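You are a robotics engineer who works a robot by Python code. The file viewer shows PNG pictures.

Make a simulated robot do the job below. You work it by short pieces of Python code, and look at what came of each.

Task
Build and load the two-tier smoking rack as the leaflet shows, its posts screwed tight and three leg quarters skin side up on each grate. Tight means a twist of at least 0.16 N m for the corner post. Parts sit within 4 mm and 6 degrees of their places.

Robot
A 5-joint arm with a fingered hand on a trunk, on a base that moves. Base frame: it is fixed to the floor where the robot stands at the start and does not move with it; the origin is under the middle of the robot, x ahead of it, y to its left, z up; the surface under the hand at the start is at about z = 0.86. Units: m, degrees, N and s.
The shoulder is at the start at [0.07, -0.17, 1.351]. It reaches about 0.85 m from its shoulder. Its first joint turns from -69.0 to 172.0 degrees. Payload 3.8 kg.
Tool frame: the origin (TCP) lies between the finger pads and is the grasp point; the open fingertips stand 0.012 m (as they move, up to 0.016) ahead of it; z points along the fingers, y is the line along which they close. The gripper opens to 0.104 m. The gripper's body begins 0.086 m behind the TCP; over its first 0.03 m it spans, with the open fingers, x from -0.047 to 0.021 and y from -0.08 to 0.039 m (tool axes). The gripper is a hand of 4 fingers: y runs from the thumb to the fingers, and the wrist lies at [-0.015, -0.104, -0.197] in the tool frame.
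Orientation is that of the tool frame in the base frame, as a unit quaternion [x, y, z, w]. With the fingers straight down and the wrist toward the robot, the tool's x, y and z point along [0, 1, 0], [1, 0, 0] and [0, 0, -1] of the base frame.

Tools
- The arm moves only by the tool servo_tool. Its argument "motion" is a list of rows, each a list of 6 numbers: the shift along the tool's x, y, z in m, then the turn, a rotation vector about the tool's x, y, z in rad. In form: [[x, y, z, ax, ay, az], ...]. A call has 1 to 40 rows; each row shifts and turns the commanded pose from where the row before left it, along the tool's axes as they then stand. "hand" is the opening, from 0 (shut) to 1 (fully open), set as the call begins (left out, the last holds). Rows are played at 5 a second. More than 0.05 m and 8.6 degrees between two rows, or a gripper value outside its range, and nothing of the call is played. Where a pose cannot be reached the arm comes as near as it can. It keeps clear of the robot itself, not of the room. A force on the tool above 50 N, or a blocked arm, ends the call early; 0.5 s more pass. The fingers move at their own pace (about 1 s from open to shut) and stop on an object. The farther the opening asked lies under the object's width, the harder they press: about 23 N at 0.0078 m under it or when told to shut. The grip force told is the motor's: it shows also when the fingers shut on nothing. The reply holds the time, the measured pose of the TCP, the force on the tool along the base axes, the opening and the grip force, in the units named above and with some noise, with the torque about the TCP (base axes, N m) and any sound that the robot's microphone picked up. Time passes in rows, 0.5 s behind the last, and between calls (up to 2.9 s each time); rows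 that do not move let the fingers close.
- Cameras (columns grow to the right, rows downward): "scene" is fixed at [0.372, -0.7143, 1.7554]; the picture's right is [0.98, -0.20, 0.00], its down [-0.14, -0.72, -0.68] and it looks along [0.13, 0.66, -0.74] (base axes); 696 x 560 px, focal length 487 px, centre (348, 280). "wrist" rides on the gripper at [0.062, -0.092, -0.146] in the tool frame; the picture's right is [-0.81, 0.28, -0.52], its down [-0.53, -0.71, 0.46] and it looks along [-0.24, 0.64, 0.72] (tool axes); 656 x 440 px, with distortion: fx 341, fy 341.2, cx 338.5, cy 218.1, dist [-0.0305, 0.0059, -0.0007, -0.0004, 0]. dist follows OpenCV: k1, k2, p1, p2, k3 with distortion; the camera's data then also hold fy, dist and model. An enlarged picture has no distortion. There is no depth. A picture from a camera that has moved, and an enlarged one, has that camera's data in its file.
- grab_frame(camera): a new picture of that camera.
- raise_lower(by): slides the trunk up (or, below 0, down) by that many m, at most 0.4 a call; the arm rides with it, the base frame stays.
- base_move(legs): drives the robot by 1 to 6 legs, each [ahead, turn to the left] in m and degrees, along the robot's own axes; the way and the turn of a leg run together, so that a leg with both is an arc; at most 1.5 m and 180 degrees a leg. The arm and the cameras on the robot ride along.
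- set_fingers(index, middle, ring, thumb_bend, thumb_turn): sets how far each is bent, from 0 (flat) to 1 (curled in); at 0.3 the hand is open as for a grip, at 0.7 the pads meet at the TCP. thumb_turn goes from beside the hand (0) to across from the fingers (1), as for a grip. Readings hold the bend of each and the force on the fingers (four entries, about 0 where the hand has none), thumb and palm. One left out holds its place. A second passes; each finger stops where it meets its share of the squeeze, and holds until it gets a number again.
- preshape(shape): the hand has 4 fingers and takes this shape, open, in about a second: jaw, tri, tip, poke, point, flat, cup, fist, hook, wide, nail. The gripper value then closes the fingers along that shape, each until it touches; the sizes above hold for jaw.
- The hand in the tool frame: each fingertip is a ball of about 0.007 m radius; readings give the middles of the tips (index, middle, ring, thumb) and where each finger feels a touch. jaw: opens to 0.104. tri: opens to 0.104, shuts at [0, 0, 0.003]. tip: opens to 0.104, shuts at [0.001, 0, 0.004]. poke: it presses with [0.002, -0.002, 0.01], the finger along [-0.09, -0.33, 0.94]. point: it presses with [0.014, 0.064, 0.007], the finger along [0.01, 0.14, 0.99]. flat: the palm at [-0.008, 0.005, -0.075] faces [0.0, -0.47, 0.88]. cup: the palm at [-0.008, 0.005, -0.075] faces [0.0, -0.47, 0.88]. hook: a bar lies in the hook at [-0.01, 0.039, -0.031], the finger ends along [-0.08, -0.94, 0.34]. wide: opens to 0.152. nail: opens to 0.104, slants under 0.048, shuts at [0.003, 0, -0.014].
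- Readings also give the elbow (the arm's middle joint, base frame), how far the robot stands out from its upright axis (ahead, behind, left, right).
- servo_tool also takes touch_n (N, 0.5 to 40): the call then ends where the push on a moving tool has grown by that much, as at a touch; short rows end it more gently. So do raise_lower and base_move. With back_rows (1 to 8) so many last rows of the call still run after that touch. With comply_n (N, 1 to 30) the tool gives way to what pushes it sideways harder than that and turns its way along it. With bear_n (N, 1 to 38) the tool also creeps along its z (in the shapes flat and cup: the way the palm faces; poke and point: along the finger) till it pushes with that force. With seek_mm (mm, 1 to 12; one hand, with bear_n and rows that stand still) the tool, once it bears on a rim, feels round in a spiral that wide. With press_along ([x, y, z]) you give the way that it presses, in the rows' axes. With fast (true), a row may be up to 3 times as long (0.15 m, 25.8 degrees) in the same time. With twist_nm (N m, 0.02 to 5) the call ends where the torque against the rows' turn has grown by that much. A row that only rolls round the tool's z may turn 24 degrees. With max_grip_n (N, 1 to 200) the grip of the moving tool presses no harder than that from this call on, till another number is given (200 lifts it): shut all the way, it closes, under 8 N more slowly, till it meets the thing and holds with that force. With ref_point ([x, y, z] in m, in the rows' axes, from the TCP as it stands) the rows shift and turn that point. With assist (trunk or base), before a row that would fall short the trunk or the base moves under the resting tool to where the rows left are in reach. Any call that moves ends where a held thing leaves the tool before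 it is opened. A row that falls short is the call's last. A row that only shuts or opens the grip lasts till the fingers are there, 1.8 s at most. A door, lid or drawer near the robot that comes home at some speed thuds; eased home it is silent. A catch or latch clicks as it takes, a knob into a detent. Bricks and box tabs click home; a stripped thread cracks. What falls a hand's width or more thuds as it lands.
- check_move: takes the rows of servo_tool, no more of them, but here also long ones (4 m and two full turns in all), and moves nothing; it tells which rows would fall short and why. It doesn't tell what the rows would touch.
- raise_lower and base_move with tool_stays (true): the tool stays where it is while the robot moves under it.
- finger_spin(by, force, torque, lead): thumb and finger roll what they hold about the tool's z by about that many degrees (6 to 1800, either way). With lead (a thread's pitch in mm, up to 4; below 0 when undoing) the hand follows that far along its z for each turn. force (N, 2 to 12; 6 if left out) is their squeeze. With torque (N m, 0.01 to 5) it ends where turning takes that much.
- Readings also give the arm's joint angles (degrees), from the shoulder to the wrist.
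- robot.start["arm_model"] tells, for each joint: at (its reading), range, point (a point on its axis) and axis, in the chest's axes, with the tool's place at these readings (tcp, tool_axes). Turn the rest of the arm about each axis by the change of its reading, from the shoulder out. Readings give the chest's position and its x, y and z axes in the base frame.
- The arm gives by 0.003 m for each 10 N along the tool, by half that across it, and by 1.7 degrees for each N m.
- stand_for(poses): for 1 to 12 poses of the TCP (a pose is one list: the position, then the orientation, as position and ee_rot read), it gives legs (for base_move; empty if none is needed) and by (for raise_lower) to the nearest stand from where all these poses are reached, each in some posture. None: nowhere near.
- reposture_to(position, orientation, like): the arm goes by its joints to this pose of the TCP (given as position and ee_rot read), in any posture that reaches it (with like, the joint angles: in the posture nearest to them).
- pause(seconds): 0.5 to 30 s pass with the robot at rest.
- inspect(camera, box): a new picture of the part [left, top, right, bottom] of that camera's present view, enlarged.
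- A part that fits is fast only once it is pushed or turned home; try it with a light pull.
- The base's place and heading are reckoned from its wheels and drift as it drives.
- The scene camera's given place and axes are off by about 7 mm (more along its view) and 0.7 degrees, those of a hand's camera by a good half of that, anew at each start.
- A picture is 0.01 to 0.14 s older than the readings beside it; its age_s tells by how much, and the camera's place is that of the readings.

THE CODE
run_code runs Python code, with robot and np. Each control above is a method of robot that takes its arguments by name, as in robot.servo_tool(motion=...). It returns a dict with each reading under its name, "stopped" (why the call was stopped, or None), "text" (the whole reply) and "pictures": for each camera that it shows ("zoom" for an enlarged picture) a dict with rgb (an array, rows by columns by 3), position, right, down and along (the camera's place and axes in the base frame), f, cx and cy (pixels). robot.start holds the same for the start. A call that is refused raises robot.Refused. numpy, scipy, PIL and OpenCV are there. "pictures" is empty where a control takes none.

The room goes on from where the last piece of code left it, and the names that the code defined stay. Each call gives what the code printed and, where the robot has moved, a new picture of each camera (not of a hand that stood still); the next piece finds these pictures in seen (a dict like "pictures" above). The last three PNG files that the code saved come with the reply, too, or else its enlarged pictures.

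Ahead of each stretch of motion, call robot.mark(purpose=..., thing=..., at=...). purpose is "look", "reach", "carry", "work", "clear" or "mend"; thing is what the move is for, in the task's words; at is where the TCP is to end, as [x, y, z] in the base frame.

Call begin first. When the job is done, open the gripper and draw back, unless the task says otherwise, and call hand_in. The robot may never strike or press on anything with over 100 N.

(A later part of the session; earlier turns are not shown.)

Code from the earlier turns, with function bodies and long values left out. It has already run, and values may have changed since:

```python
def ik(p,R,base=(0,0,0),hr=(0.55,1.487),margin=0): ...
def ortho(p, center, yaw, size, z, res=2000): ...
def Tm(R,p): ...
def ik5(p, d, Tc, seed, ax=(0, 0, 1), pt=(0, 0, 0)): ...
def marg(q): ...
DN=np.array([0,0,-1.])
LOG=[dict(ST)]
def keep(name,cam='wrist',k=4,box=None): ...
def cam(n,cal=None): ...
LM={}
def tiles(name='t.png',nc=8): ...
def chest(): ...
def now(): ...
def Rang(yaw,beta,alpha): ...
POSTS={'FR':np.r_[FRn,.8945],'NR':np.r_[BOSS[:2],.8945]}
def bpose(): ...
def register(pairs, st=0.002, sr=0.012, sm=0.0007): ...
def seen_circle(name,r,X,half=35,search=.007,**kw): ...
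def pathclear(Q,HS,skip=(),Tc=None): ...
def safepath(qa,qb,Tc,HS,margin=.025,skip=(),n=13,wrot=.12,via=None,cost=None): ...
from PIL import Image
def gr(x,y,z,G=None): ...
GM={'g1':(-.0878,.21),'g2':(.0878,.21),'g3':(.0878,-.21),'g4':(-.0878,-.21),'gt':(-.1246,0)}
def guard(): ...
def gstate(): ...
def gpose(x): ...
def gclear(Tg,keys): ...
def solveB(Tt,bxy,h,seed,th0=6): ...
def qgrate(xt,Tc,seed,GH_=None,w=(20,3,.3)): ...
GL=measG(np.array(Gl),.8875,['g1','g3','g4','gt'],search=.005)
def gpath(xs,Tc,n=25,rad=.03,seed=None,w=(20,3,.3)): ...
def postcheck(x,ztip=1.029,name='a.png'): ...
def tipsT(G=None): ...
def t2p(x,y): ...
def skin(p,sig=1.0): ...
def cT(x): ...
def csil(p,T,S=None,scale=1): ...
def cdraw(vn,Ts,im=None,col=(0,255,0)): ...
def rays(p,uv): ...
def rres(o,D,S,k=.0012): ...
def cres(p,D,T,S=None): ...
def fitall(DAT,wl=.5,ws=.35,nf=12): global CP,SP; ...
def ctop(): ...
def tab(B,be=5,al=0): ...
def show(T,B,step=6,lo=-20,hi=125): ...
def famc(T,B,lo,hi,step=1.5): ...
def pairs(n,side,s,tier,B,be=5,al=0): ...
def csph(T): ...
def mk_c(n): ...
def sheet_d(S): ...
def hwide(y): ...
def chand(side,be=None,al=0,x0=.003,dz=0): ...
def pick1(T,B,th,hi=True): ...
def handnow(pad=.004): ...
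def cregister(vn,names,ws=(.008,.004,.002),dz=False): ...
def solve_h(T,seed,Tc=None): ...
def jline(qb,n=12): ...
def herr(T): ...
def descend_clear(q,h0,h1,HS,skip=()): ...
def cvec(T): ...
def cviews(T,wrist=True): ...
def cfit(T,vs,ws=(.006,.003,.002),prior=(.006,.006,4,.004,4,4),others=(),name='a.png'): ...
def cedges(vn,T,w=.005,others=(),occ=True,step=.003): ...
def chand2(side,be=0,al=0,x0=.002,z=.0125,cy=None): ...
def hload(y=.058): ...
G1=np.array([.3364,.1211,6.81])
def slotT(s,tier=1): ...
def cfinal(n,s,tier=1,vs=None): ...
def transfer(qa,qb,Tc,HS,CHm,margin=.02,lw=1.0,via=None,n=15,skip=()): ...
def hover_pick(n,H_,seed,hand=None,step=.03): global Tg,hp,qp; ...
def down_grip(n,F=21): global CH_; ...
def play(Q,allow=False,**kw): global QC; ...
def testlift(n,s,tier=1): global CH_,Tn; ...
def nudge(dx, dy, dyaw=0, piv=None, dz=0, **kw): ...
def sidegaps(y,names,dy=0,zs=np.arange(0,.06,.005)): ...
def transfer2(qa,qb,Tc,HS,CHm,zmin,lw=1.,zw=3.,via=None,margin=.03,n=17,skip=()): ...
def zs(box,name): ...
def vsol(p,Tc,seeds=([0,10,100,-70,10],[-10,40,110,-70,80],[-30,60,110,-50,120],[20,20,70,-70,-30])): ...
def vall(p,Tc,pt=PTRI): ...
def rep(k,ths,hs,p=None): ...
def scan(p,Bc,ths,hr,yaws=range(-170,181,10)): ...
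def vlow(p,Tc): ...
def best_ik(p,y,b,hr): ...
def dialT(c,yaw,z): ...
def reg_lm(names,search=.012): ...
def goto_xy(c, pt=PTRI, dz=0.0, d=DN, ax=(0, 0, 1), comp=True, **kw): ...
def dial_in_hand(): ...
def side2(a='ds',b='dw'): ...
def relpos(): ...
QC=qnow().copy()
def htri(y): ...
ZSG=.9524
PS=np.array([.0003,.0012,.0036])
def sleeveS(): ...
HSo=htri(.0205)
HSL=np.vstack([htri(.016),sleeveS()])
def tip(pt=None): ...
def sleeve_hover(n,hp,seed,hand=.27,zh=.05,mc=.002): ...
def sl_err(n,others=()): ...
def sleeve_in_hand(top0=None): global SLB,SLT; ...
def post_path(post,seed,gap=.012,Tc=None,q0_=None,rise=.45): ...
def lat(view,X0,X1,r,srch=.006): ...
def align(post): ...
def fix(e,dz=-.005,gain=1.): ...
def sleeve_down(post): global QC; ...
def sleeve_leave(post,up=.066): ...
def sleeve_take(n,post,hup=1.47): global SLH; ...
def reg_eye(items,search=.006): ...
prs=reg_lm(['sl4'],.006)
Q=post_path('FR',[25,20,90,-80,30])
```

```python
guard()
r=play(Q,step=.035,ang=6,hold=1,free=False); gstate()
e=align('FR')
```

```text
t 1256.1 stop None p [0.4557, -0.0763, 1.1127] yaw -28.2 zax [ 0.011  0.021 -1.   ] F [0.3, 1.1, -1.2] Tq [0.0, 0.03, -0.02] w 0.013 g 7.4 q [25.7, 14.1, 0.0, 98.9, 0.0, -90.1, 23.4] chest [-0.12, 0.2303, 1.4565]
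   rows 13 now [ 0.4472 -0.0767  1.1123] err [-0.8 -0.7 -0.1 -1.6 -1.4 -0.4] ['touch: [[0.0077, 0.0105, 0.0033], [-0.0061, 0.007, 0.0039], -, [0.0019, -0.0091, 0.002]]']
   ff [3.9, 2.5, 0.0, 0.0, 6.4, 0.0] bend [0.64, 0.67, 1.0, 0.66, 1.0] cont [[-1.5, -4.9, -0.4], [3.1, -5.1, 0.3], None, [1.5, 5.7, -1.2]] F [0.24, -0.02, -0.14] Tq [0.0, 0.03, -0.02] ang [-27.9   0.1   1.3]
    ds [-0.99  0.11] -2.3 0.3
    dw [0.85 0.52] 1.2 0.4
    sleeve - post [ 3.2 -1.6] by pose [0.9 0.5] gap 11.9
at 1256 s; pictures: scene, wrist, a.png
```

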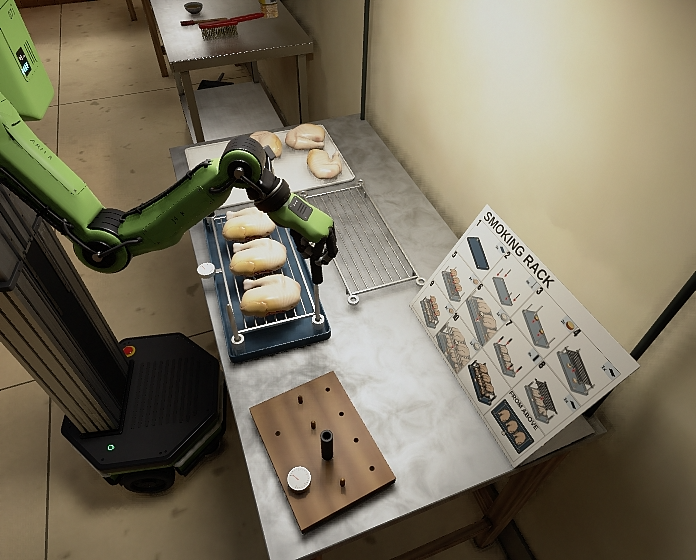

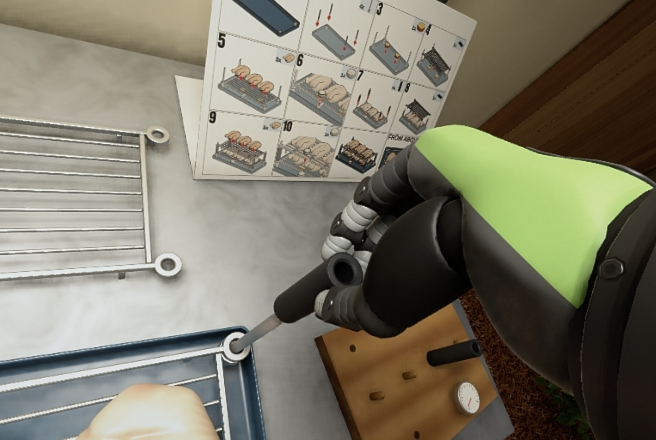

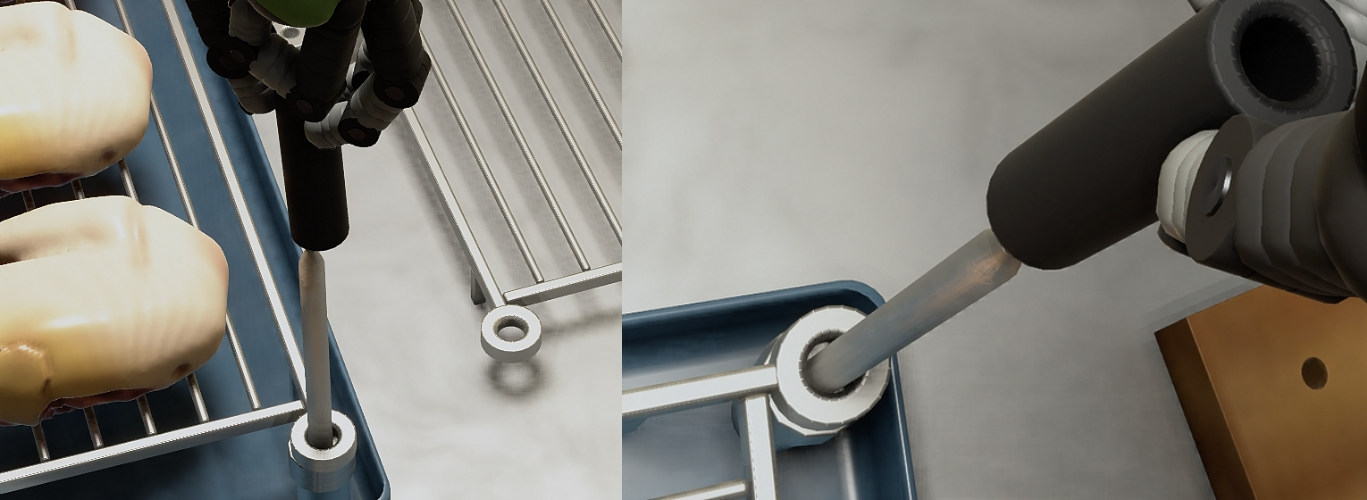

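```python
guard()
axs=sleeve_in_hand()
e=align('FR')
ax=(SLB-SLT)/np.linalg.norm(SLB-SLT); print('world tilt',np.degrees((now()[:3,:3]@ax)[:2]))
r=fix(e,gain=.9)
e=align('FR')
```

```text
top [ 1.9  0.1 -8. ] bottom [ 0.3  3.2 71.4] tilt [-1.2  2.2]
    ds [-1.    0.08] -0.3 0.3
    dw [0.87 0.49] 0.0 0.4
    sleeve - post [ 3.6 -2. ] by pose [ 3.2 -0.6] gap 11.9
world tilt [ 2.1325 -1.0055]
t 1257.1 stop None p [0.4534, -0.0757, 1.1082] yaw -29.6 zax [-0.028  0.039 -0.999] F [0.0, 0.0, -0.5] Tq [0.01, -0.01, 0.03] w 0.013 g 7.6 q [26.8, 13.9, 0.0, 97.0, 0.0, -91.9, 24.1] chest [-0.1201, 0.2305, 1.4565]
   rows 3 now [ 0.4459 -0.0768  1.1077] err [-0.  -0.1  0.2 -2.6  0.8 -0.2] ['touch: [[0.0079, 0.0101, 0.0042], [-0.0056, 0.0081, 0.0045], -, [0.0003, -0.0099, 0.0032]]']
    ds [-0.99  0.11] -0.5 0.2
    dw [0.88 0.47] 1.0 -0.5
    sleeve - post [-0.   1.9] by pose [-0.9  0.6] gap 7.2
at 1257 s; pictures: scene, wrist, t.png, a.png
```

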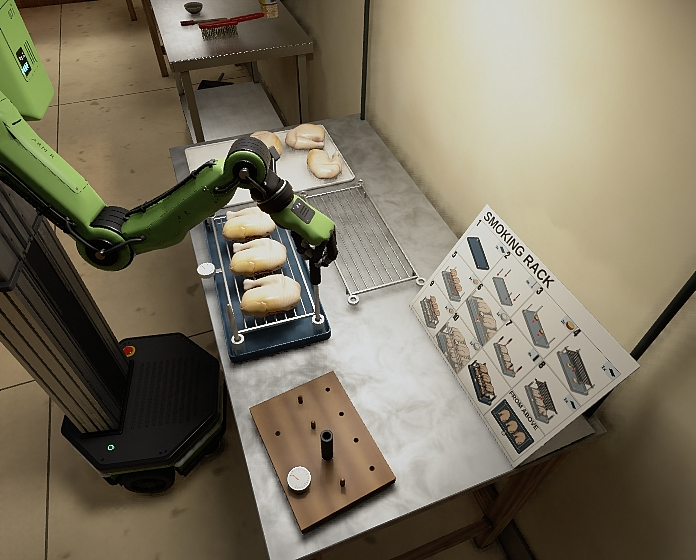

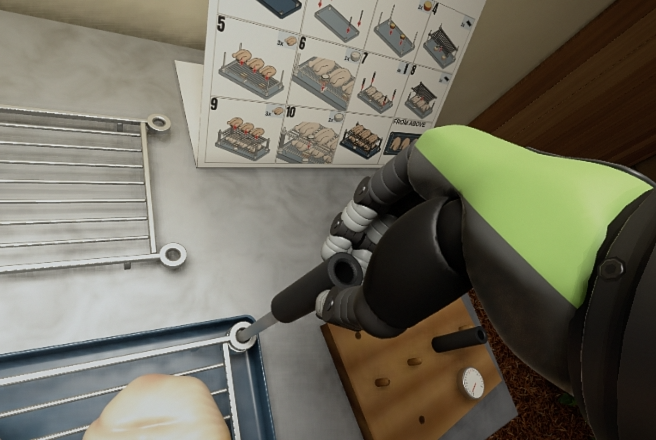

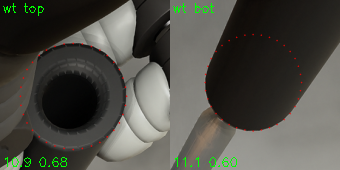

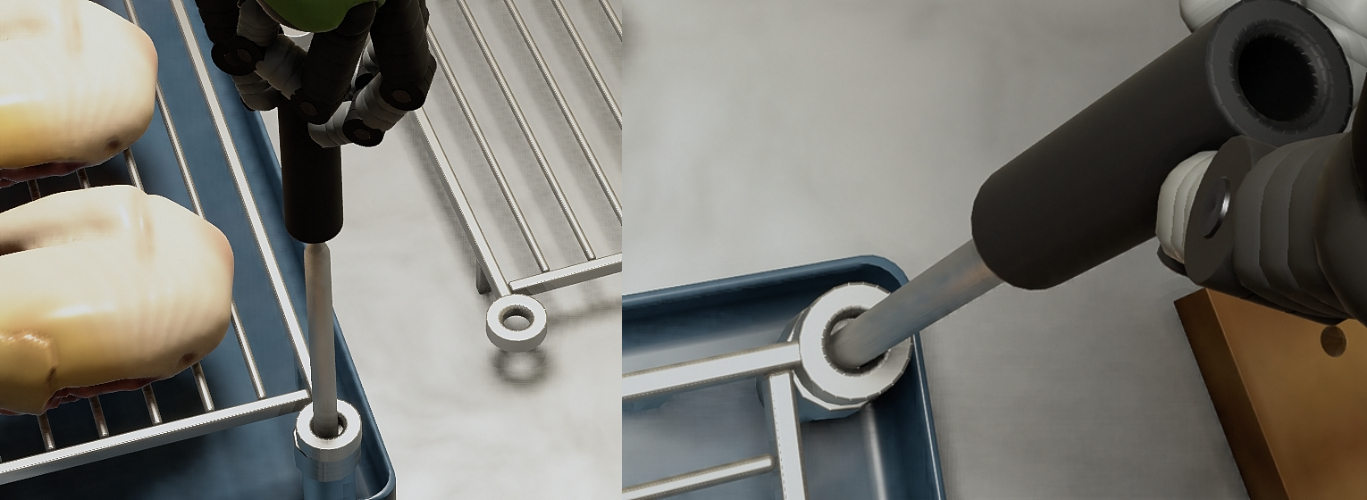

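```python
guard()
sleeve_down('FR')
```

```text
(0.048, 'c5')
t 1265.0 stop the force on the tool changed by as much as was asked; the commanded pose is now the measured one p [0.4544, -0.0756, 0.9877] yaw -29.6 zax [-0.024  0.037 -0.999] F [-0.5, -0.2, 1.4] Tq [-0.01, -0.01, 0.02] w 0.0128 g 7.5 q [26.9, 13.9, 0.0, 97.0, 0.0, -91.9, 24.1] chest [-0.1205, 0.2331, 1.336]
   trunk ['touch: [[0.0085, 0.0089, 0.004], [-0.0053, 0.0082, 0.0031], -, [0.0019, -0.0095, 0.0028]]', 'stopped: the force on the tool changed by as much as was asked; the commanded pose is now the measured one']
   ff [4.4, 2.9, 0.0, 0.0, 6.5, 0.1] bend [0.64, 0.66, 1.0, 0.65, 1.0] cont [[-0.7, -6.5, 0.3], [3.1, -3.9, -1.6], None, [1.3, 5.7, -0.9]] F [0.24, -0.02, -0.14] Tq [-0.01, -0.01, 0.02] ang [-29.2  -2.3   1.2]
    bottom [-0.1  0.7  0.1]
at 1265 s; pictures: scene, wrist, a.png
```

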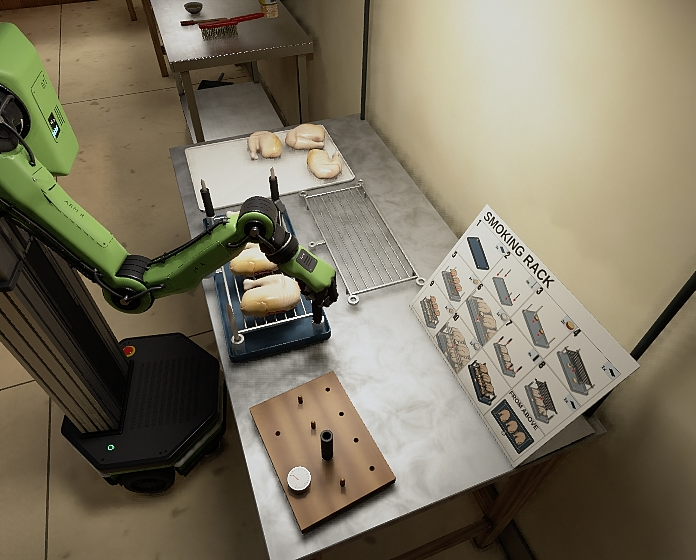

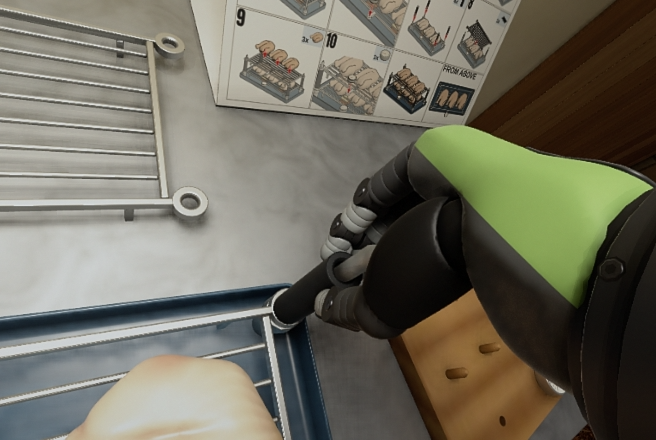

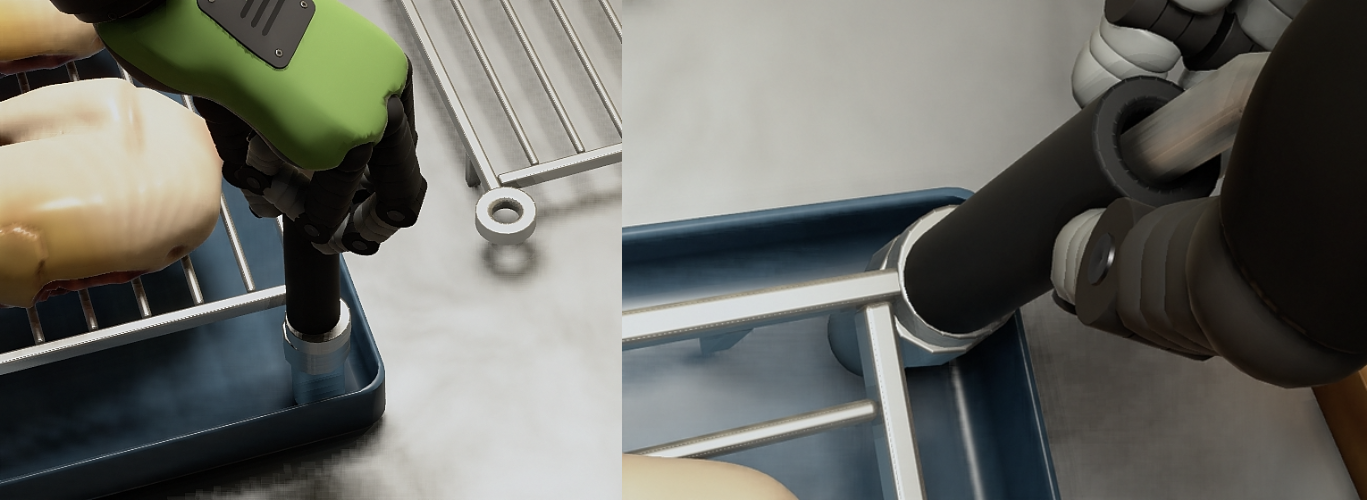

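```python
guard()
sleeve_leave('FR',.072)
robot.mark(purpose='reach',thing='spacer sleeve',at=[float(LM['sl3'][0]),float(LM['sl3'][1]),ZSG+.0036])
M=chest().copy(); qp,e_=ik5(np.r_[LM['sl3'][:2],ZSG+.05],DN,M,np.array([36,35,52,-68,51.]),(0,0,1),PS)
Q=safepath(QC,qp,M,HSo,margin=.035,cost=lambda T,s:np.r_[.25*T[:2,2],2*max(0,min(1.065,1.006+.25*(1-s))-T[2,3])])
print(qp.round(),descend_clear(qp,M[2,3],M[2,3]-.05,HSo,('sl3',)))
assert pathclear(Q,HSo)[0]>.012
r=play(Q,step=.035,ang=6,hold=1,free=False)
prs=reg_lm(['sl3'],.006); register(prs,st=.002,sr=.004); print((tip()-LM['sl3'])*1e3)
```

```text
t 1266.8 stop None p [0.4543, -0.0754, 0.9875] yaw -29.6 zax [-0.026  0.04  -0.999] F [0.0, 0.2, -0.4] Tq [-0.01, 0.03, 0.02] w 0.0268 g 0.1 q [26.8, 13.9, 0.0, 97.0, 0.0, -91.9, 24.1] chest [-0.1205, 0.2332, 1.336]
    [0.1, 0.0, 0.1, 0.1, 0.0, 0.1] [[0.0092, 0.0217, 0.0036], [-0.0077, 0.0206, 0.0041], [-0.0252, -0.0071, -0.056], [-0.0002, -0.0207, 0.003]] ['mean force: [-0.1, -0.25, 0.26]']
t 1268.3 stop None p [0.4538, -0.0762, 1.0599] yaw -29.6 zax [-0.027  0.038 -0.999] F [0.0, -0.7, -0.7] Tq [-0.02, -0.01, -0.01] w 0.0267 g 0.0 q [26.7, 13.9, 0.0, 96.8, 0.0, -91.5, 24.2] chest [-0.1209, 0.2311, 1.4098]
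   trunk []
   path clearance (0.0246, 'pFR') margin 23
[ 36.  35.  54. -70.  50.] (0.0352, 'peg3')
t 1270.8 stop None p [0.4244, -0.363, 1.0026] yaw -69.4 zax [-0.001  0.006 -1.   ] F [-0.2, 0.3, -0.3] Tq [0.01, -0.01, 0.01] w 0.0267 g 0.1 q [36.7, 34.9, 0.0, 53.0, 0.0, -69.6, 50.0] chest [-0.1212, 0.2313, 1.4098]
   rows 11 now [ 0.4187 -0.3636  1.0036] err [ 0.1 -0.8 -2.4 -3.8 -0.2 -1.4] []
   sl3 [-0.2  0.5  0. ]
   registered [ 0.26 -0.36 -0.01] res [array([-0.,  0.])] base [-0.1316  0.2266 -2.7426]
[ 0.3405 -1.1852 37.6729]
at 1271 s; pictures: scene, wrist, t.png
```

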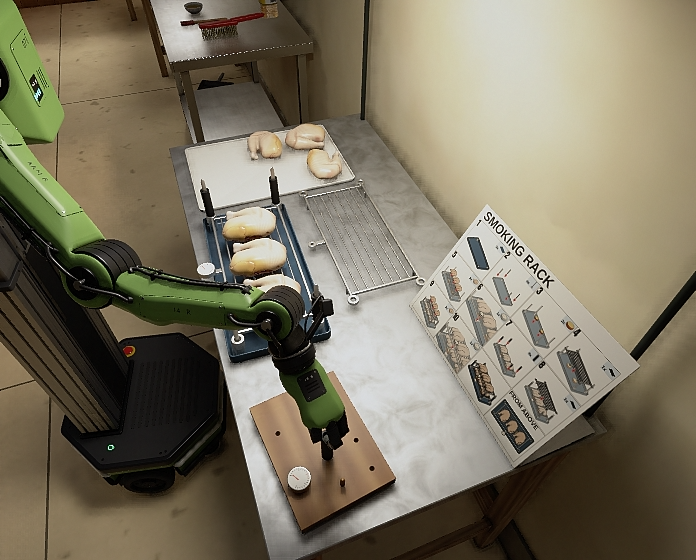

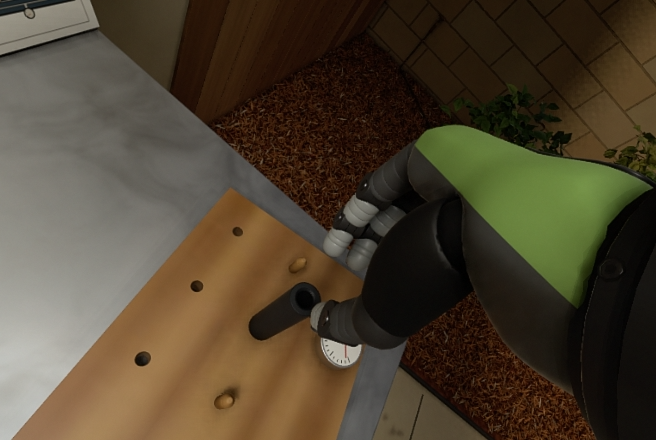

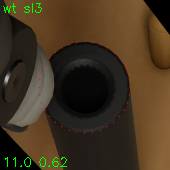

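```python
guard()
sleeve_take('sl3','NR',1.485)
axs=sleeve_in_hand()
Q=post_path('NR',[0,25,127,-97,45])
assert pathclear(Q,HSL)[0]>.006 and min(marg(q) for q in Q)>5
r=play(Q,step=.035,ang=6,hold=1,free=False); gstate()
axs=sleeve_in_hand()
e=align('NR')
```

```text
t 1271.7 stop None p [0.4244, -0.3626, 0.9822] yaw -69.5 zax [-0.003  0.004 -1.   ] F [-0.5, -0.1, -0.8] Tq [0.04, 0.0, 0.0] w 0.0267 g 0.1 q [36.6, 34.9, 0.0, 53.1, 0.0, -69.7, 50.0] chest [-0.1216, 0.2322, 1.3884]
   trunk []
t 1274.0 stop None p [0.4242, -0.3627, 0.9572] yaw -69.4 zax [-0.003  0.004 -1.   ] F [0.1, -0.6, 0.1] Tq [-0.01, -0.02, 0.01] w 0.0267 g 0.1 q [36.6, 34.9, 0.0, 53.3, 0.0, -69.8, 50.0] chest [-0.1207, 0.2322, 1.3631]
   trunk []
[ 0.2318 -0.5398 -8.4518]
t 1275.2 stop None p [0.4239, -0.3626, 0.957] yaw -69.5 zax [-0.003  0.004 -1.   ] F [0.3, 0.4, 0.1] Tq [-0.02, 0.0, 0.01] w 0.0128 g 5.6 q [36.6, 34.9, 0.0, 53.2, 0.0, -69.8, 50.0] chest [-0.1209, 0.2324, 1.3632]
    [4.5, 1.5, 0.1, 0.0, 5.7, 0.0] [[0.0094, 0.0128, 0.0053], [-0.0085, 0.0132, 0.0029], [-0.026, -0.0065, -0.0593], [-0.0005, -0.016, 0.0033]] ['mean force: [-0.18, 0.0, 0.24]', 'touch: [[0.0089, 0.0088, 0.0051], [-0.0061, 0.0068, 0.0027], -, [0.0009, -0.0106, 0.0027]]']
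   ff [4.5, 1.5, 0.1, 0.0, 5.7, 0.0] bend [0.64, 0.66, 0.98, 0.64, 1.0] cont [[-0.5, -4.0, -0.2], [2.4, -6.4, -0.2], None, [1.4, 5.4, -0.6]] F [-0.18, 0.0, 0.24] Tq [-0.02, 0.0, 0.01] ang [-69.   -0.3  -0.1]
   top in hand [ 0.7209  0.6795 -5.3735]
t 1277.3 stop None p [0.4258, -0.3631, 1.0773] yaw -69.4 zax [-0.001  0.004 -1.   ] F [0.2, -0.6, 0.4] Tq [-0.01, 0.04, 0.02] w 0.012 g 5.1 q [36.6, 34.9, 0.0, 53.1, 0.0, -69.6, 50.0] chest [-0.1207, 0.2325, 1.4843]
   trunk ['touch: [[0.0084, 0.0085, 0.0051], [-0.0056, 0.008, 0.0031], -, [0.0021, -0.0106, 0.0024]]']
   ff [4.3, 1.5, 0.1, 0.0, 5.7, 0.0] bend [0.64, 0.66, 1.0, 0.64, 1.0] cont [[-1.0, -4.3, -0.2], [3.7, -3.8, -0.1], None, [1.4, 5.0, -0.5]] F [-0.18, 0.0, 0.24] Tq [-0.01, 0.04, 0.02] ang [-69.   -0.2  -0. ]
   top [ 1.2  0.1 -5.4] bottom [-1.1 -0.2 74.1] tilt [-1.7 -0.2]
   end [  -3.   27.  130. -100.   50.] 14 [-45.   0.   2.]
   path clearance (0.0106, 'pNR') margin 11
    [ 36.  35.  54. -70.  50.] [ 0.417 -0.363  1.006] [-69.   0.   0.] (0.0929, 'peg3')
    [ 33.  35.  71. -85.  53.] [ 0.41  -0.326  1.054] [-70.   0.  -0.] (0.1414, 'peg2')
    [ 28.  35.  84. -94.  55.] [ 0.393 -0.285  1.068] [-70.   0.  -0.] (0.1554, 'peg2')
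    [ 22.  33.  95. -97.  57.] [ 0.374 -0.245  1.059] [-67.   0.  -0.] (0.1457, 'peg1')
    [  16.   32.  104. -100.   57.] [ 0.351 -0.206  1.055] [-63.   0.  -0.] (0.1246, 'pNR')
    [  11.   30.  114. -104.   55.] [ 0.326 -0.17   1.059] [-58.   0.  -0.] (0.0837, 'pNR')
    [   5.   29.  123. -104.   53.] [ 0.299 -0.134  1.055] [-51.   0.   0.] (0.0438, 'pNR')
    [  -3.   27.  130. -100.   50.] [ 0.273 -0.097  1.041] [-45.   0.   2.] (0.0106, 'pNR')
t 1280.1 stop None p [0.2809, -0.0952, 1.1135] yaw -45.3 zax [ 0.019  0.021 -1.   ] F [0.4, 0.4, 0.3] Tq [-0.01, 0.02, 0.0] w 0.012 g 7.8 q [-2.7, 26.5, 0.0, 129.9, 0.0, -99.9, 50.5] chest [-0.1206, 0.2327, 1.4843]
   rows 12 now [ 0.2731 -0.0973  1.114 ] err [-0.5 -0.3 -1.1 -1.9 -0.9 -0.9] ['touch: [[0.0082, 0.0094, 0.005], [-0.0056, 0.0071, 0.0033], -, [0.0025, -0.0103, 0.0025]]']
   ff [6.2, 1.9, 0.0, 0.0, 7.5, 0.0] bend [0.64, 0.67, 1.0, 0.64, 1.0] cont [[-2.3, -3.7, -0.2], [3.7, -4.7, 0.1], None, [1.5, 4.3, -0.8]] F [-0.18, 0.0, 0.24] Tq [-0.01, 0.02, 0.0] ang [-44.9   0.1   1.7]
   top [ 1.6  0.3 -5.3] bottom [-0.8 -1.2 74.1] tilt [-1.8 -1.1]
    ds [-0.99 -0.15] -0.7 0.3
    dw [0.96 0.27] 0.0 -1.1
    sleeve - post [0.9 1.7] by pose [-0.   1.3] gap 10.9
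at 1280 s; pictures: scene, wrist, t.png, a.png
```

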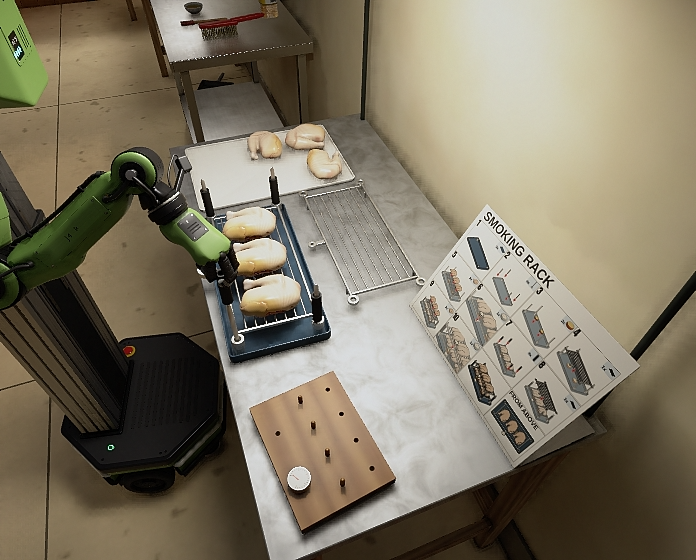

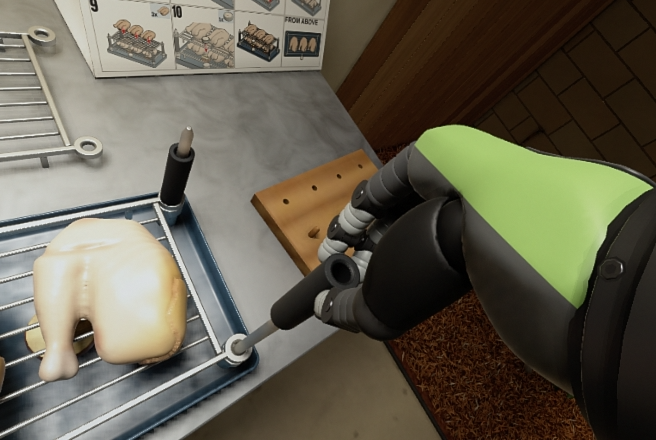

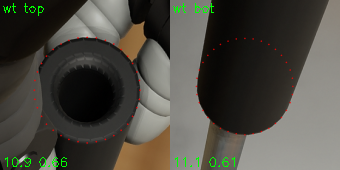

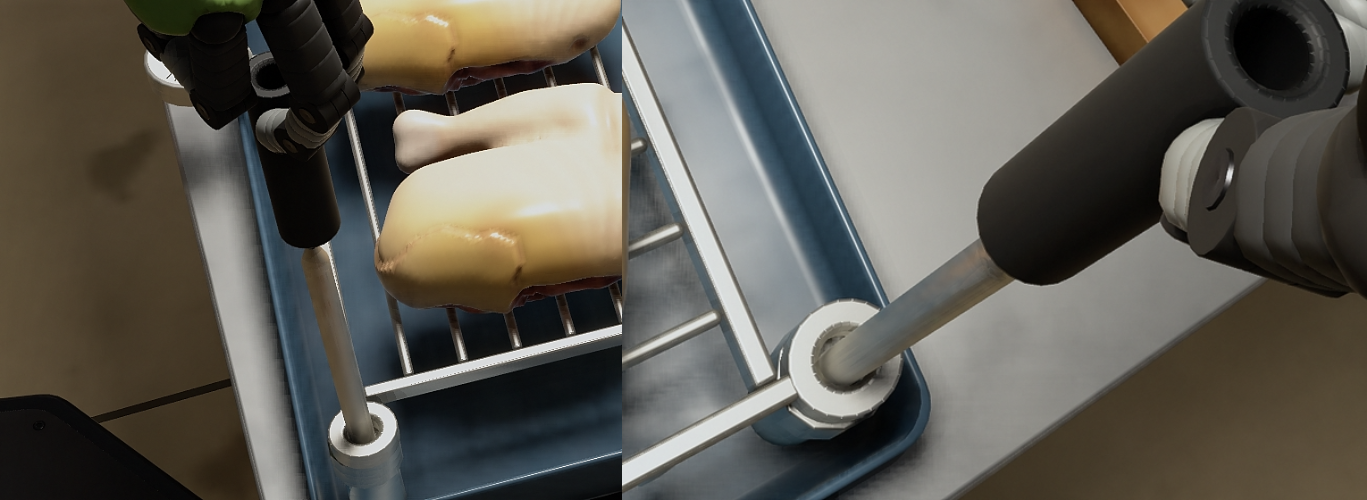

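```python
guard()
prs=reg_eye([('g4',G1,.9165)],.004)
Xb=(now()@np.r_[SLB,1])[:3]; e2=Xb[:2]-POSTS['NR'][:2]-(prs[0][1]-prs[0][0])[:2]; print(e2*1e3)
assert np.linalg.norm(e2)<.003
sleeve_down('NR')
```

```text
g4 [-0.9  1.   0. ]
[0.8926 0.2935]
(0.0598, 'c5')
t 1288.3 stop the force on the tool changed by as much as was asked; the commanded pose is now the measured one p [0.2799, -0.0957, 0.9888] yaw -45.3 zax [ 0.022  0.02  -1.   ] F [-0.6, 1.2, 1.2] Tq [0.01, -0.02, -0.01] w 0.0126 g 6.0 q [-2.7, 26.5, 0.0, 130.0, 0.0, -100.0, 50.5] chest [-0.1209, 0.2322, 1.3602]
   trunk ['touch: [[0.008, 0.0075, 0.0036], [-0.0061, 0.0066, 0.0037], -, [0.0016, -0.0103, 0.0029]]', 'stopped: the force on the tool changed by as much as was asked; the commanded pose is now the measured one']
   ff [5.6, 1.1, 0.0, 0.1, 6.9, 0.0] bend [0.65, 0.67, 1.0, 0.64, 1.0] cont [[-0.9, -4.9, 0.1], [3.3, -6.1, 0.0], None, [1.7, 5.2, 0.8]] F [-0.18, 0.0, 0.24] Tq [0.01, -0.02, -0.01] ang [-44.9   0.1   1.7]
    bottom [-0.3  1.5 -0.3]
at 1288 s; pictures: scene, wrist, t.png, a.png
```

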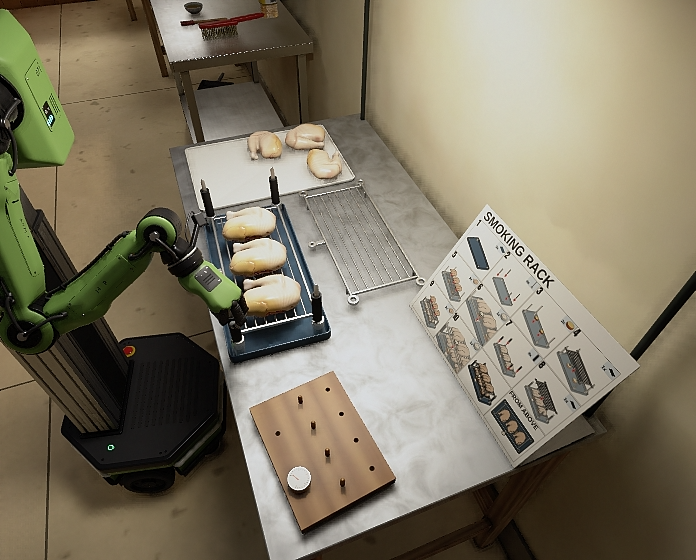

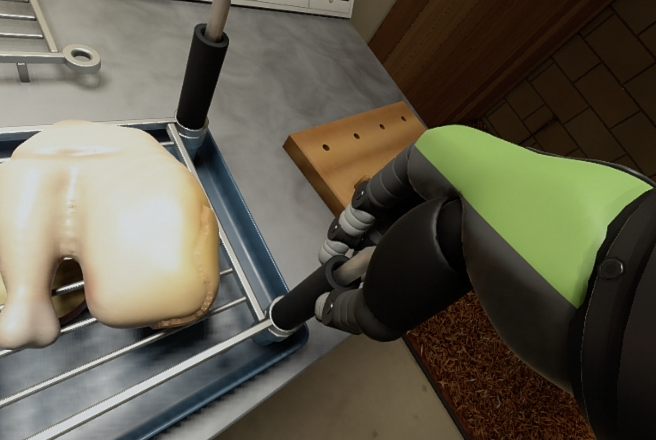

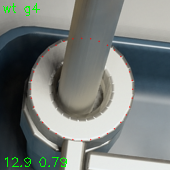

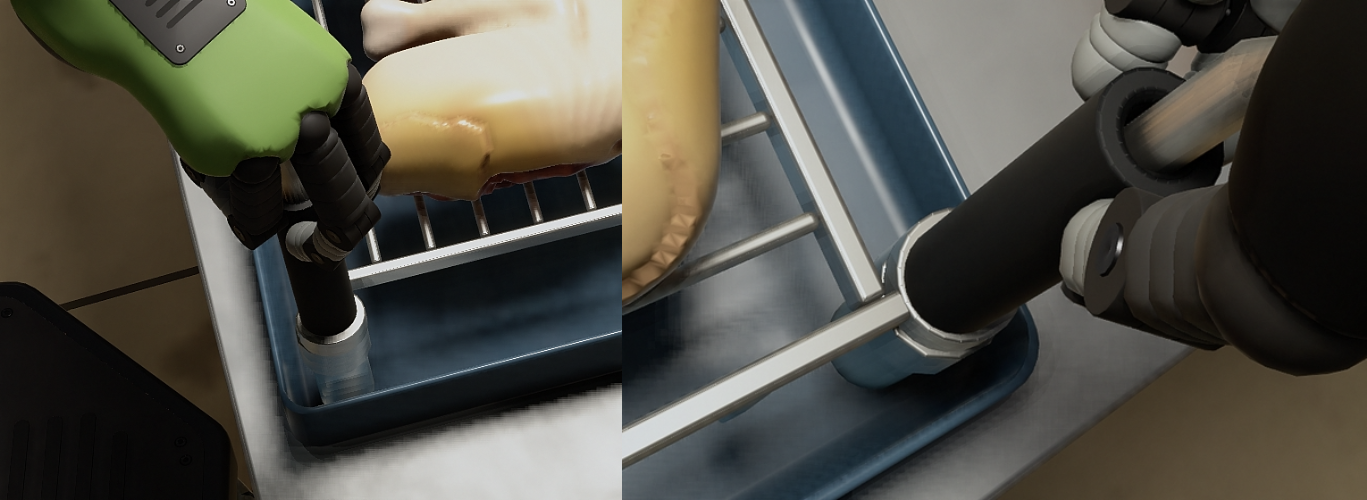

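```python
guard()
sleeve_leave('NR',.10)
for l in LOG:
    if 885<=l.get('clock',0)<=1000 and 'fingertips' in l:
        ff=l['finger forces']
        if max(ff)>1:
            print(round(l['clock']),'z',l['position'][2],'F',l['force'],'ff',ff[:3],ff[4],'bend',l['bend'][:4],'tips',(np.array(l['fingertips'])[:,1:]*1e3).round().astype(int).tolist(),'touch',[t if isinstance(t,str) or t is None else (np.array(t)[1:]*1e3).round().astype(int).tolist() for t in l.get('touch',[])] if 'touch' in l['text'] else '')
```

```text
.4] 13.8 bend [0.35, 0.34, 0.34, 0.48] tips [[53, 3], [55, 4], [54, 0], [-47, 3]] touch [[50, 0], [50, 1], [49, 0], [-42, 2]]
896 z 0.9015 F [-0.5, -1.0, -2.8] ff [6.6, 4.7, 2.5] 13.5 bend [0.35, 0.35, 0.35, 0.45] tips [[53, 3], [53, 5], [53, 0], [-47, 2]] touch [[49, 0], [49, 2], [48, 1], [-43, 3]]
902 z 0.8996 F [0.2, 0.0, 2.0] ff [0.0, 2.2, 0.0] 0.1 bend [0.5, 0.51, 0.51, 0.51] tips [[32, 4], [31, 3], [33, 0], [-34, 4]] touch [None, [41, 4], None, None]
902 z 0.8993 F [-1.1, 1.3, 1.7] ff [0.1, 2.4, 0.1] 0.4 bend [0.5, 0.52, 0.51, 0.51] tips [[32, 4], [31, 3], [33, 0], [-32, 3]] touch [None, [41, 4], None, [-34, 11]]
904 z 0.8978 F [-3.6, -1.5, 5.4] ff [3.9, 2.1, 0.0] 3.8 bend [0.54, 0.53, 0.54, 0.52] tips [[28, 3], [29, 4], [29, 0], [-32, 3]] touch [[27, 9], [38, 2], None, [-34, 10]]
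906 z 0.8972 F [-5.6, -1.1, 6.0] ff [9.7, 5.6, 2.9] 26.2 bend [0.56, 0.56, 0.57, 0.55] tips [[24, 3], [25, 3], [25, 0], [-31, 4]] touch [[22, 2], [22, 3], [21, 2], [-30, 6]]
912 z 0.8936 F [4.6, 0.8, 7.3] ff [1.2, 7.0, 2.0] 0.0 bend [0.31, 0.3, 0.3, 0.34] tips [[58, 3], [59, 3], [58, 0], [-58, 2]] touch [[52, 3], [62, 10], [53, 1], None]
915 z 0.8946 F [3.9, -0.2, 7.9] ff [11.2, 2.8, 3.5] 12.7 bend [0.31, 0.31, 0.31, 0.35] tips [[57, 3], [58, 4], [59, 0], [-47, 4]] touch [[52, 2], [53, 3], [54, 0], [-41, 1]]
916 z 0.8878 F [1.8, 1.2, 5.5] ff [4.6, 5.0, 1.0] 0.0 bend [0.29, 0.3, 0.29, 0.35] tips [[59, 2], [60, 5], [62, 0], [-48, 4]] touch [[55, -1], [62, 4], [57, -5], None]
918 z 0.8874 F [2.1, -1.6, 4.9] ff [22.8, 13.0, 3.9] 27.2 bend [0.31, 0.31, 0.29, 0.42] tips [[59, 2], [58, 4], [61, -1], [-41, 3]] touch [[60, 1], [55, -1], [57, -3], [-39, -5]]
921 z 0.9262 F [-3.5, 3.0, 2.7] ff [8.6, 16.8, 3.5] 25.9 bend [0.42, 0.32, 0.33, 0.52] tips [[43, 6], [57, 4], [56, 0], [-27, 2]] touch [[39, 3], [58, 10], [59, 6], [-30, -16]]
922 z 0.926 F [-3.4, 3.9, 2.1] ff [8.2, 16.0, 4.0] 25.4 bend [0.42, 0.32, 0.34, 0.52] tips [[42, 5], [57, 4], [56, 0], [-27, 2]] touch [[38, 3], [58, 10], [58, 7], [-30, -15]]
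923 z 0.9209 F [-2.6, 0.6, -3.4] ff [12.4, 0.1, 0.0] 17.0 bend [0.39, 0.23, 0.24, 0.57] tips [[46, 5], [71, 0], [68, -3], [-20, 1]] touch [[43, -1], None, None, [-27, -17]]
924 z 0.9214 F [-2.0, 0.4, -2.8] ff [13.7, 0.0, 0.1] 17.1 bend [0.39, 0.23, 0.24, 0.54] tips [[47, 6], [71, 0], [68, -3], [-21, 1]] touch [[43, 0], None, None, [-26, -16]]
926 z 0.9208 F [-2.1, 0.6, -3.5] ff [11.9, 0.0, 0.1] 16.5 bend [0.4, 0.22, 0.2, 0.57] tips [[46, 5], [71, 1], [73, -6], [-20, 0]] touch [[42, -1], None, None, [-28, -16]]
928 z 0.9177 F [1.6, 0.7, -1.8] ff [15.6, 0.0, 3.8] 19.8 bend [0.4, 0.22, 0.19, 0.56] tips [[45, 5], [73, 1], [75, -5], [-22, 1]] touch [[43, -12], None, [68, -12], [-28, -16]]
929 z 0.9172 F [2.6, -1.3, -2.5] ff [11.5, 9.3, 3.1] 23.1 bend [0.43, 0.26, 0.22, 0.58] tips [[42, 5], [65, 3], [71, -3], [-29, 2]] touch [[41, -12], [62, -7], [64, -11], [-30, -17]]
930 z 0.9172 F [1.9, -1.4, -2.0] ff [11.7, 9.3, 3.1] 23.3 bend [0.43, 0.26, 0.22, 0.58] tips [[42, 5], [65, 3], [71, -3], [-29, 2]] touch [[41, -12], [62, -7], [64, -11], [-30, -16]]
932 z 0.9179 F [-0.5, 0.9, -7.3] ff [10.4, 11.1, 3.7] 24.8 bend [0.43, 0.27, 0.24, 0.56] tips [[42, 4], [66, 4], [68, -2], [-27, 2]] touch [[41, -6], [61, -2], [63, -4], [-31, -17]]
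934 z 0.9231 F [-0.8, 2.6, -1.1] ff [12.2, 7.1, 1.7] 20.4 bend [0.41, 0.28, 0.3, 0.53] tips [[44, 4], [63, 4], [60, 0], [-25, 1]] touch [[40, 1], [61, 8], [58, 5], [-29, -17]]
935 z 0.9232 F [-0.5, 2.0, -0.9] ff [12.4, 8.0, 2.2] 20.4 bend [0.41, 0.29, 0.32, 0.52] tips [[44, 4], [61, 4], [57, 0], [-25, 1]] touch [[39, 2], [60, 9], [60, 6], [-30, -17]]
936 z 0.9228 F [-1.2, -0.4, -2.4] ff [12.0, 6.1, 0.1] 19.4 bend [0.41, 0.31, 0.35, 0.52] tips [[44, 4], [58, 3], [52, 0], [-24, 1]] touch [[40, 4], [58, 8], None, [-29, -19]]
937 z 0.9217 F [0.9, -2.5, -2.7] ff [9.7, 8.0, 6.3] 23.0 bend [0.42, 0.31, 0.42, 0.52] tips [[44, 5], [57, 4], [45, 0], [-25, 1]] touch [[39, 4], [58, 11], [40, 0], [-31, -17]]
938 z 0.9236 F [-1.0, -0.5, -5.7] ff [10.2, 9.0, 0.9] 21.3 bend [0.42, 0.32, 0.42, 0.52] tips [[42, 5], [57, 4], [45, -1], [-26, 1]] touch [[38, 5], [58, 12], [38, 1], [-31, -18]]
940 z 0.9287 F [-5.3, -2.1, -0.2] ff [8.9, 1.9, 1.5] 16.9 bend [0.44, 0.41, 0.44, 0.55] tips [[39, 5], [45, 5], [41, 1], [-21, 1]] touch [[36, 9], [40, 9], [38, 5], [-26, -18]]
942 z 0.9225 F [0.4, -0.5, -0.4] ff [0.2, 2.6, 0.2] 5.8 bend [0.39, 0.4, 0.4, 0.52] tips [[46, 5], [46, 5], [47, 0], [-26, 1]] touch [None, [41, 5], None, [-28, -15]]
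942 z 0.9226 F [-0.6, -1.4, 0.0] ff [0.1, 2.6, 0.2] 5.8 bend [0.39, 0.4, 0.4, 0.52] tips [[46, 5], [46, 5], [47, 0], [-26, 1]] touch [None, [41, 5], None, [-28, -14]]
942 z 0.9226 F [0.2, -1.0, 0.1] ff [0.1, 2.7, 0.1] 5.8 bend [0.39, 0.4, 0.4, 0.52] tips [[46, 5], [46, 5], [47, 0], [-26, 1]] touch [None, [42, 5], None, [-28, -15]]
943 z 0.9226 F [0.1, -0.2, -0.5] ff [0.1, 2.6, 0.2] 5.9 bend [0.39, 0.4, 0.4, 0.52] tips [[46, 5], [46, 5], [47, 0], [-26, 1]] touch [None, [41, 5], None, [-28, -15]]
946 z 0.917 F [0.6, 0.3, -0.3] ff [4.3, 1.1, 3.3] 7.6 bend [0.38, 0.37, 0.38, 0.51] tips [[48, 6], [49, 5], [49, 0], [-28, 2]] touch [[44, -5], [62, -2], [45, -3], [-28, -9]]
948 z 0.9172 F [-0.3, 0.6, -0.7] ff [2.9, 3.4, 4.9] 10.1 bend [0.41, 0.44, 0.42, 0.5] tips [[44, 5], [41, 4], [45, 1], [-32, 2]] touch [[40, -3], [40, -4], [42, -4], [-32, -9]]
950 z 0.9143 F [-0.5, 0.7, 0.0] ff [3.6, 1.2, 5.7] 10.7 bend [0.42, 0.49, 0.45, 0.5] tips [[43, 4], [35, 4], [39, 1], [-31, 3]] touch [[41, -14], [42, -11], [42, -12], [-30, -9]]
951 z 0.9132 F [0.0, 0.0, -0.8] ff [5.8, 2.5, 8.6] 14.1 bend [0.45, 0.5, 0.48, 0.43] tips [[39, 4], [32, 6], [37, 1], [-35, 4]] touch [[39, -12], [39, -10], [39, -11], [-33, -6]]
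953 z 0.9148 F [0.0, 0.4, -3.5] ff [6.6, 2.8, 9.2] 13.1 bend [0.45, 0.49, 0.47, 0.43] tips [[39, 4], [32, 6], [37, 1], [-34, 4]] touch [[40, -12], [39, -8], [40, -11], [-32, -8]]
955 z 0.9233 F [-1.1, -1.1, -3.0] ff [6.3, 4.1, 8.1] 15.2 bend [0.45, 0.49, 0.48, 0.44] tips [[39, 4], [32, 6], [36, 1], [-32, 5]] touch [[38, -4], [38, -7], [39, -10], [-33, -14]]
955 z 0.9234 F [-1.4, -0.5, -3.5] ff [6.3, 4.1, 8.2] 15.2 bend [0.45, 0.49, 0.48, 0.44] tips [[39, 4], [32, 6], [36, 1], [-32, 5]] touch [[39, -4], [38, -7], [40, -10], [-32, -14]]
956 z 0.9234 F [-0.6, -0.8, -3.3] ff [6.2, 4.1, 8.1] 15.3 bend [0.45, 0.49, 0.48, 0.44] tips [[39, 4], [32, 6], [36, 1], [-32, 5]] touch [[38, -4], [38, -6], [40, -10], [-33, -14]]
957 z 0.9235 F [-0.1, 0.3, -3.8] ff [8.0, 7.2, 7.4] 18.8 bend [0.46, 0.51, 0.49, 0.43] tips [[38, 5], [31, 8], [35, 0], [-34, 4]] touch [[36, -4], [37, -7], [37, -9], [-34, -16]]
958 z 0.9269 F [0.2, 1.3, -8.4] ff [8.0, 6.6, 6.8] 18.9 bend [0.46, 0.51, 0.49, 0.44] tips [[38, 5], [30, 7], [35, 0], [-34, 4]] touch [[36, -4], [37, -6], [37, -9], [-34, -17]]
960 z 1.0506 F [0.4, -0.5, -9.7] ff [7.8, 6.7, 7.2] 19.2 bend [0.46, 0.51, 0.49, 0.44] tips [[38, 5], [30, 7], [35, 0], [-34, 4]] touch [[36, -3], [37, -6], [37, -9], [-34, -16]]
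962 z 1.0516 F [-0.7, -0.6, -8.8] ff [8.1, 7.1, 6.7] 19.5 bend [0.46, 0.51, 0.49, 0.44] tips [[38, 5], [30, 7], [35, 0], [-34, 3]] touch [[36, -3], [35, -5], [36, -9], [-34, -17]]
967 z 1.0454 F [-0.9, -0.5, -9.0] ff [7.6, 7.3, 7.0] 19.9 bend [0.46, 0.51, 0.49, 0.44] tips [[38, 5], [30, 7], [35, 0], [-34, 3]] touch [[36, -3], [36, -5], [35, -8], [-34, -16]]
971 z 0.9908 F [3.3, 0.9, -8.2] ff [8.1, 8.3, 7.0] 19.3 bend [0.46, 0.51, 0.48, 0.44] tips [[38, 5], [32, 7], [35, 0], [-34, 4]] touch [[36, -3], [36, -5], [36, -7], [-34, -15]]
978 z 0.9018 F [-1.7, 0.3, -6.8] ff [6.8, 6.0, 5.3] 20.4 bend [0.46, 0.51, 0.48, 0.43] tips [[38, 5], [30, 7], [35, 0], [-34, 4]] touch [[36, -3], [36, -5], [36, -8], [-35, -16]]
979 z 0.9022 F [-1.4, -1.2, 0.4] ff [0.1, 9.4, 0.8] 0.0 bend [0.41, 0.48, 0.46, 0.41] tips [[44, 4], [36, 4], [38, -1], [-42, 4]] touch [None, [56, -4], [35, -6], None]
980 z 0.9042 F [-8.0, 0.2, 2.5] ff [0.1, 9.5, 0.0] 0.0 bend [0.42, 0.45, 0.41, 0.43] tips [[43, 4], [38, 4], [46, -1], [-45, 3]] touch [None, [54, -3], None, None]
at 1292 s; pictures: scene, wrist
```

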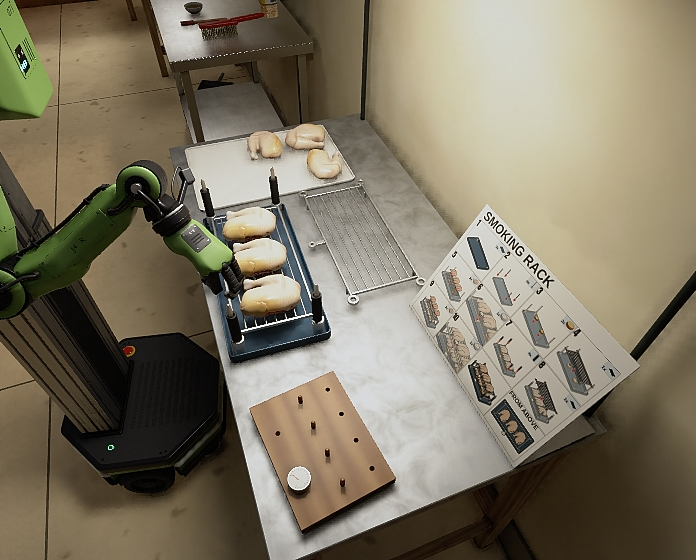

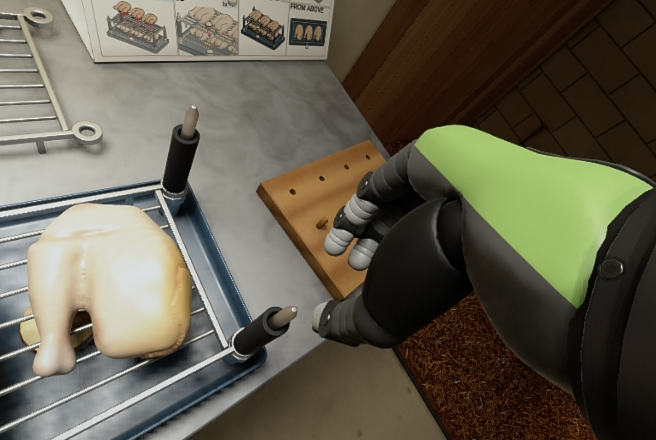

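```python
o=ortho(cam('wgr'),gr(0,0,0,GL)[:2],GL[2],(.12,.22),.8845,res=4000); Image.fromarray(np.clip(o,0,255).astype(np.uint8)).save('a.png')
```

```text
at 1292 s; pictures: a.png
```

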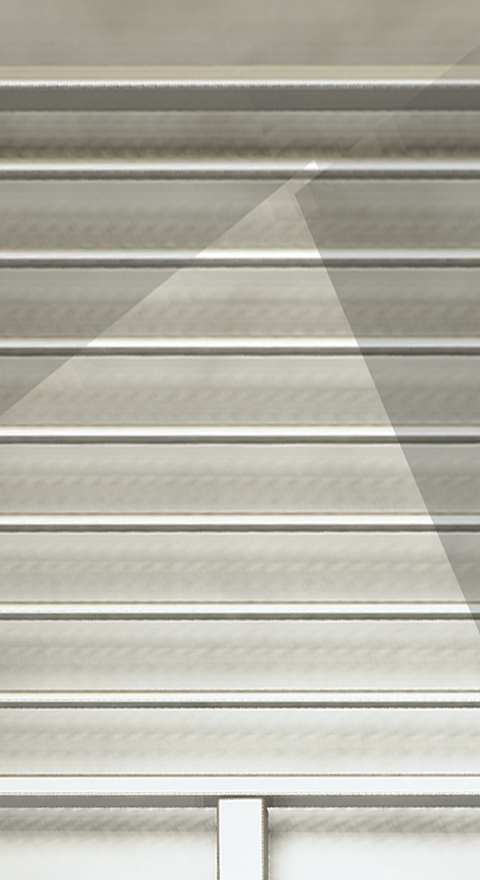

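```python
B=np.array(bpose()[:2]); print(B)
ZBAR=.8855
def ghand(al,be,depth=.014,x0=-.011,y0=.007):
    # hand pose in the grate's frame (origin: centre of the top plane)
    Rm=Rang(0,be,al); return Tm(Rm,np.array([x0,y0,(ZBAR-.8875)-depth])-Rm@[0,0,.004])
GLx=np.array([*GL[:2],.8875,GL[2],0,0]); G2x=np.array([*G1[:2],1.0045,G1[2],0,0])
for al,be in((5,0),(5,3),(2,0)):
    print('al',al,'be',be)
    for nm,T in(('pick',gpose(GLx)@ghand(al,be)),('hover',gpose(G2x+[0,0,.045,0,0,0])@ghand(al,be))):
        s=''
        for th in np.arange(-6,30,1.):
            for h,q,m in ik(T[:3,3],T[:3,:3],(*B,th),hr=(1.15,1.487),margin=4): s+=f'{th:.0f}:h{h:.2f}{q.round().astype(int).tolist()}m{m:.0f} '
        print('  ',nm,s)
```

```text
[-0.1318  0.2268]
al 5 be 0
   pick 2:h1.36[52, -8, 21, -37, 0]m15 3:h1.35[48, -7, 33, -44, 0]m16 4:h1.32[45, -7, 45, -53, 0]m16 5:h1.26[44, -6, 57, -65, 1]m17 
   hover -6:h1.48[0, -14, 113, -78, -16]m9 -5:h1.47[0, -13, 116, -81, -14]m10 -4:h1.45[1, -13, 119, -85, -13]m10 -3:h1.43[3, -12, 122, -89, -11]m11 -2:h1.40[5, -11, 126, -95, -10]m12 -1:h1.37[8, -10, 130, -102, -8]m13 29:h1.40[-58, 113, 140, -60, 134]m4 
al 5 be 3
   pick 1:h1.37[52, -9, 17, -30, -1]m14 2:h1.36[48, -8, 28, -36, -1]m15 3:h1.34[44, -7, 39, -44, -1]m16 4:h1.31[42, -7, 50, -52, 0]m16 5:h1.26[42, -6, 61, -63, 1]m17 6:h1.15[47, -6, 73, -80, 2]m17 
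   hover -6:h1.45[0, -15, 119, -81, -17]m8 -5:h1.43[1, -15, 122, -84, -15]m8 -4:h1.42[2, -14, 125, -88, -14]m9 -3:h1.40[3, -13, 127, -92, -12]m10 -2:h1.37[6, -11, 130, -98, -10]m12 -1:h1.34[10, -10, 134, -105, -8]m10 
al 2 be 0
   pick 
   hover 2:h1.47[-2, -6, 120, -81, -6]m17 3:h1.43[1, -5, 126, -90, -5]m18 4:h1.35[9, -4, 135, -107, -3]m8
at 1292 s; pictures: none, as the robot has not moved
```

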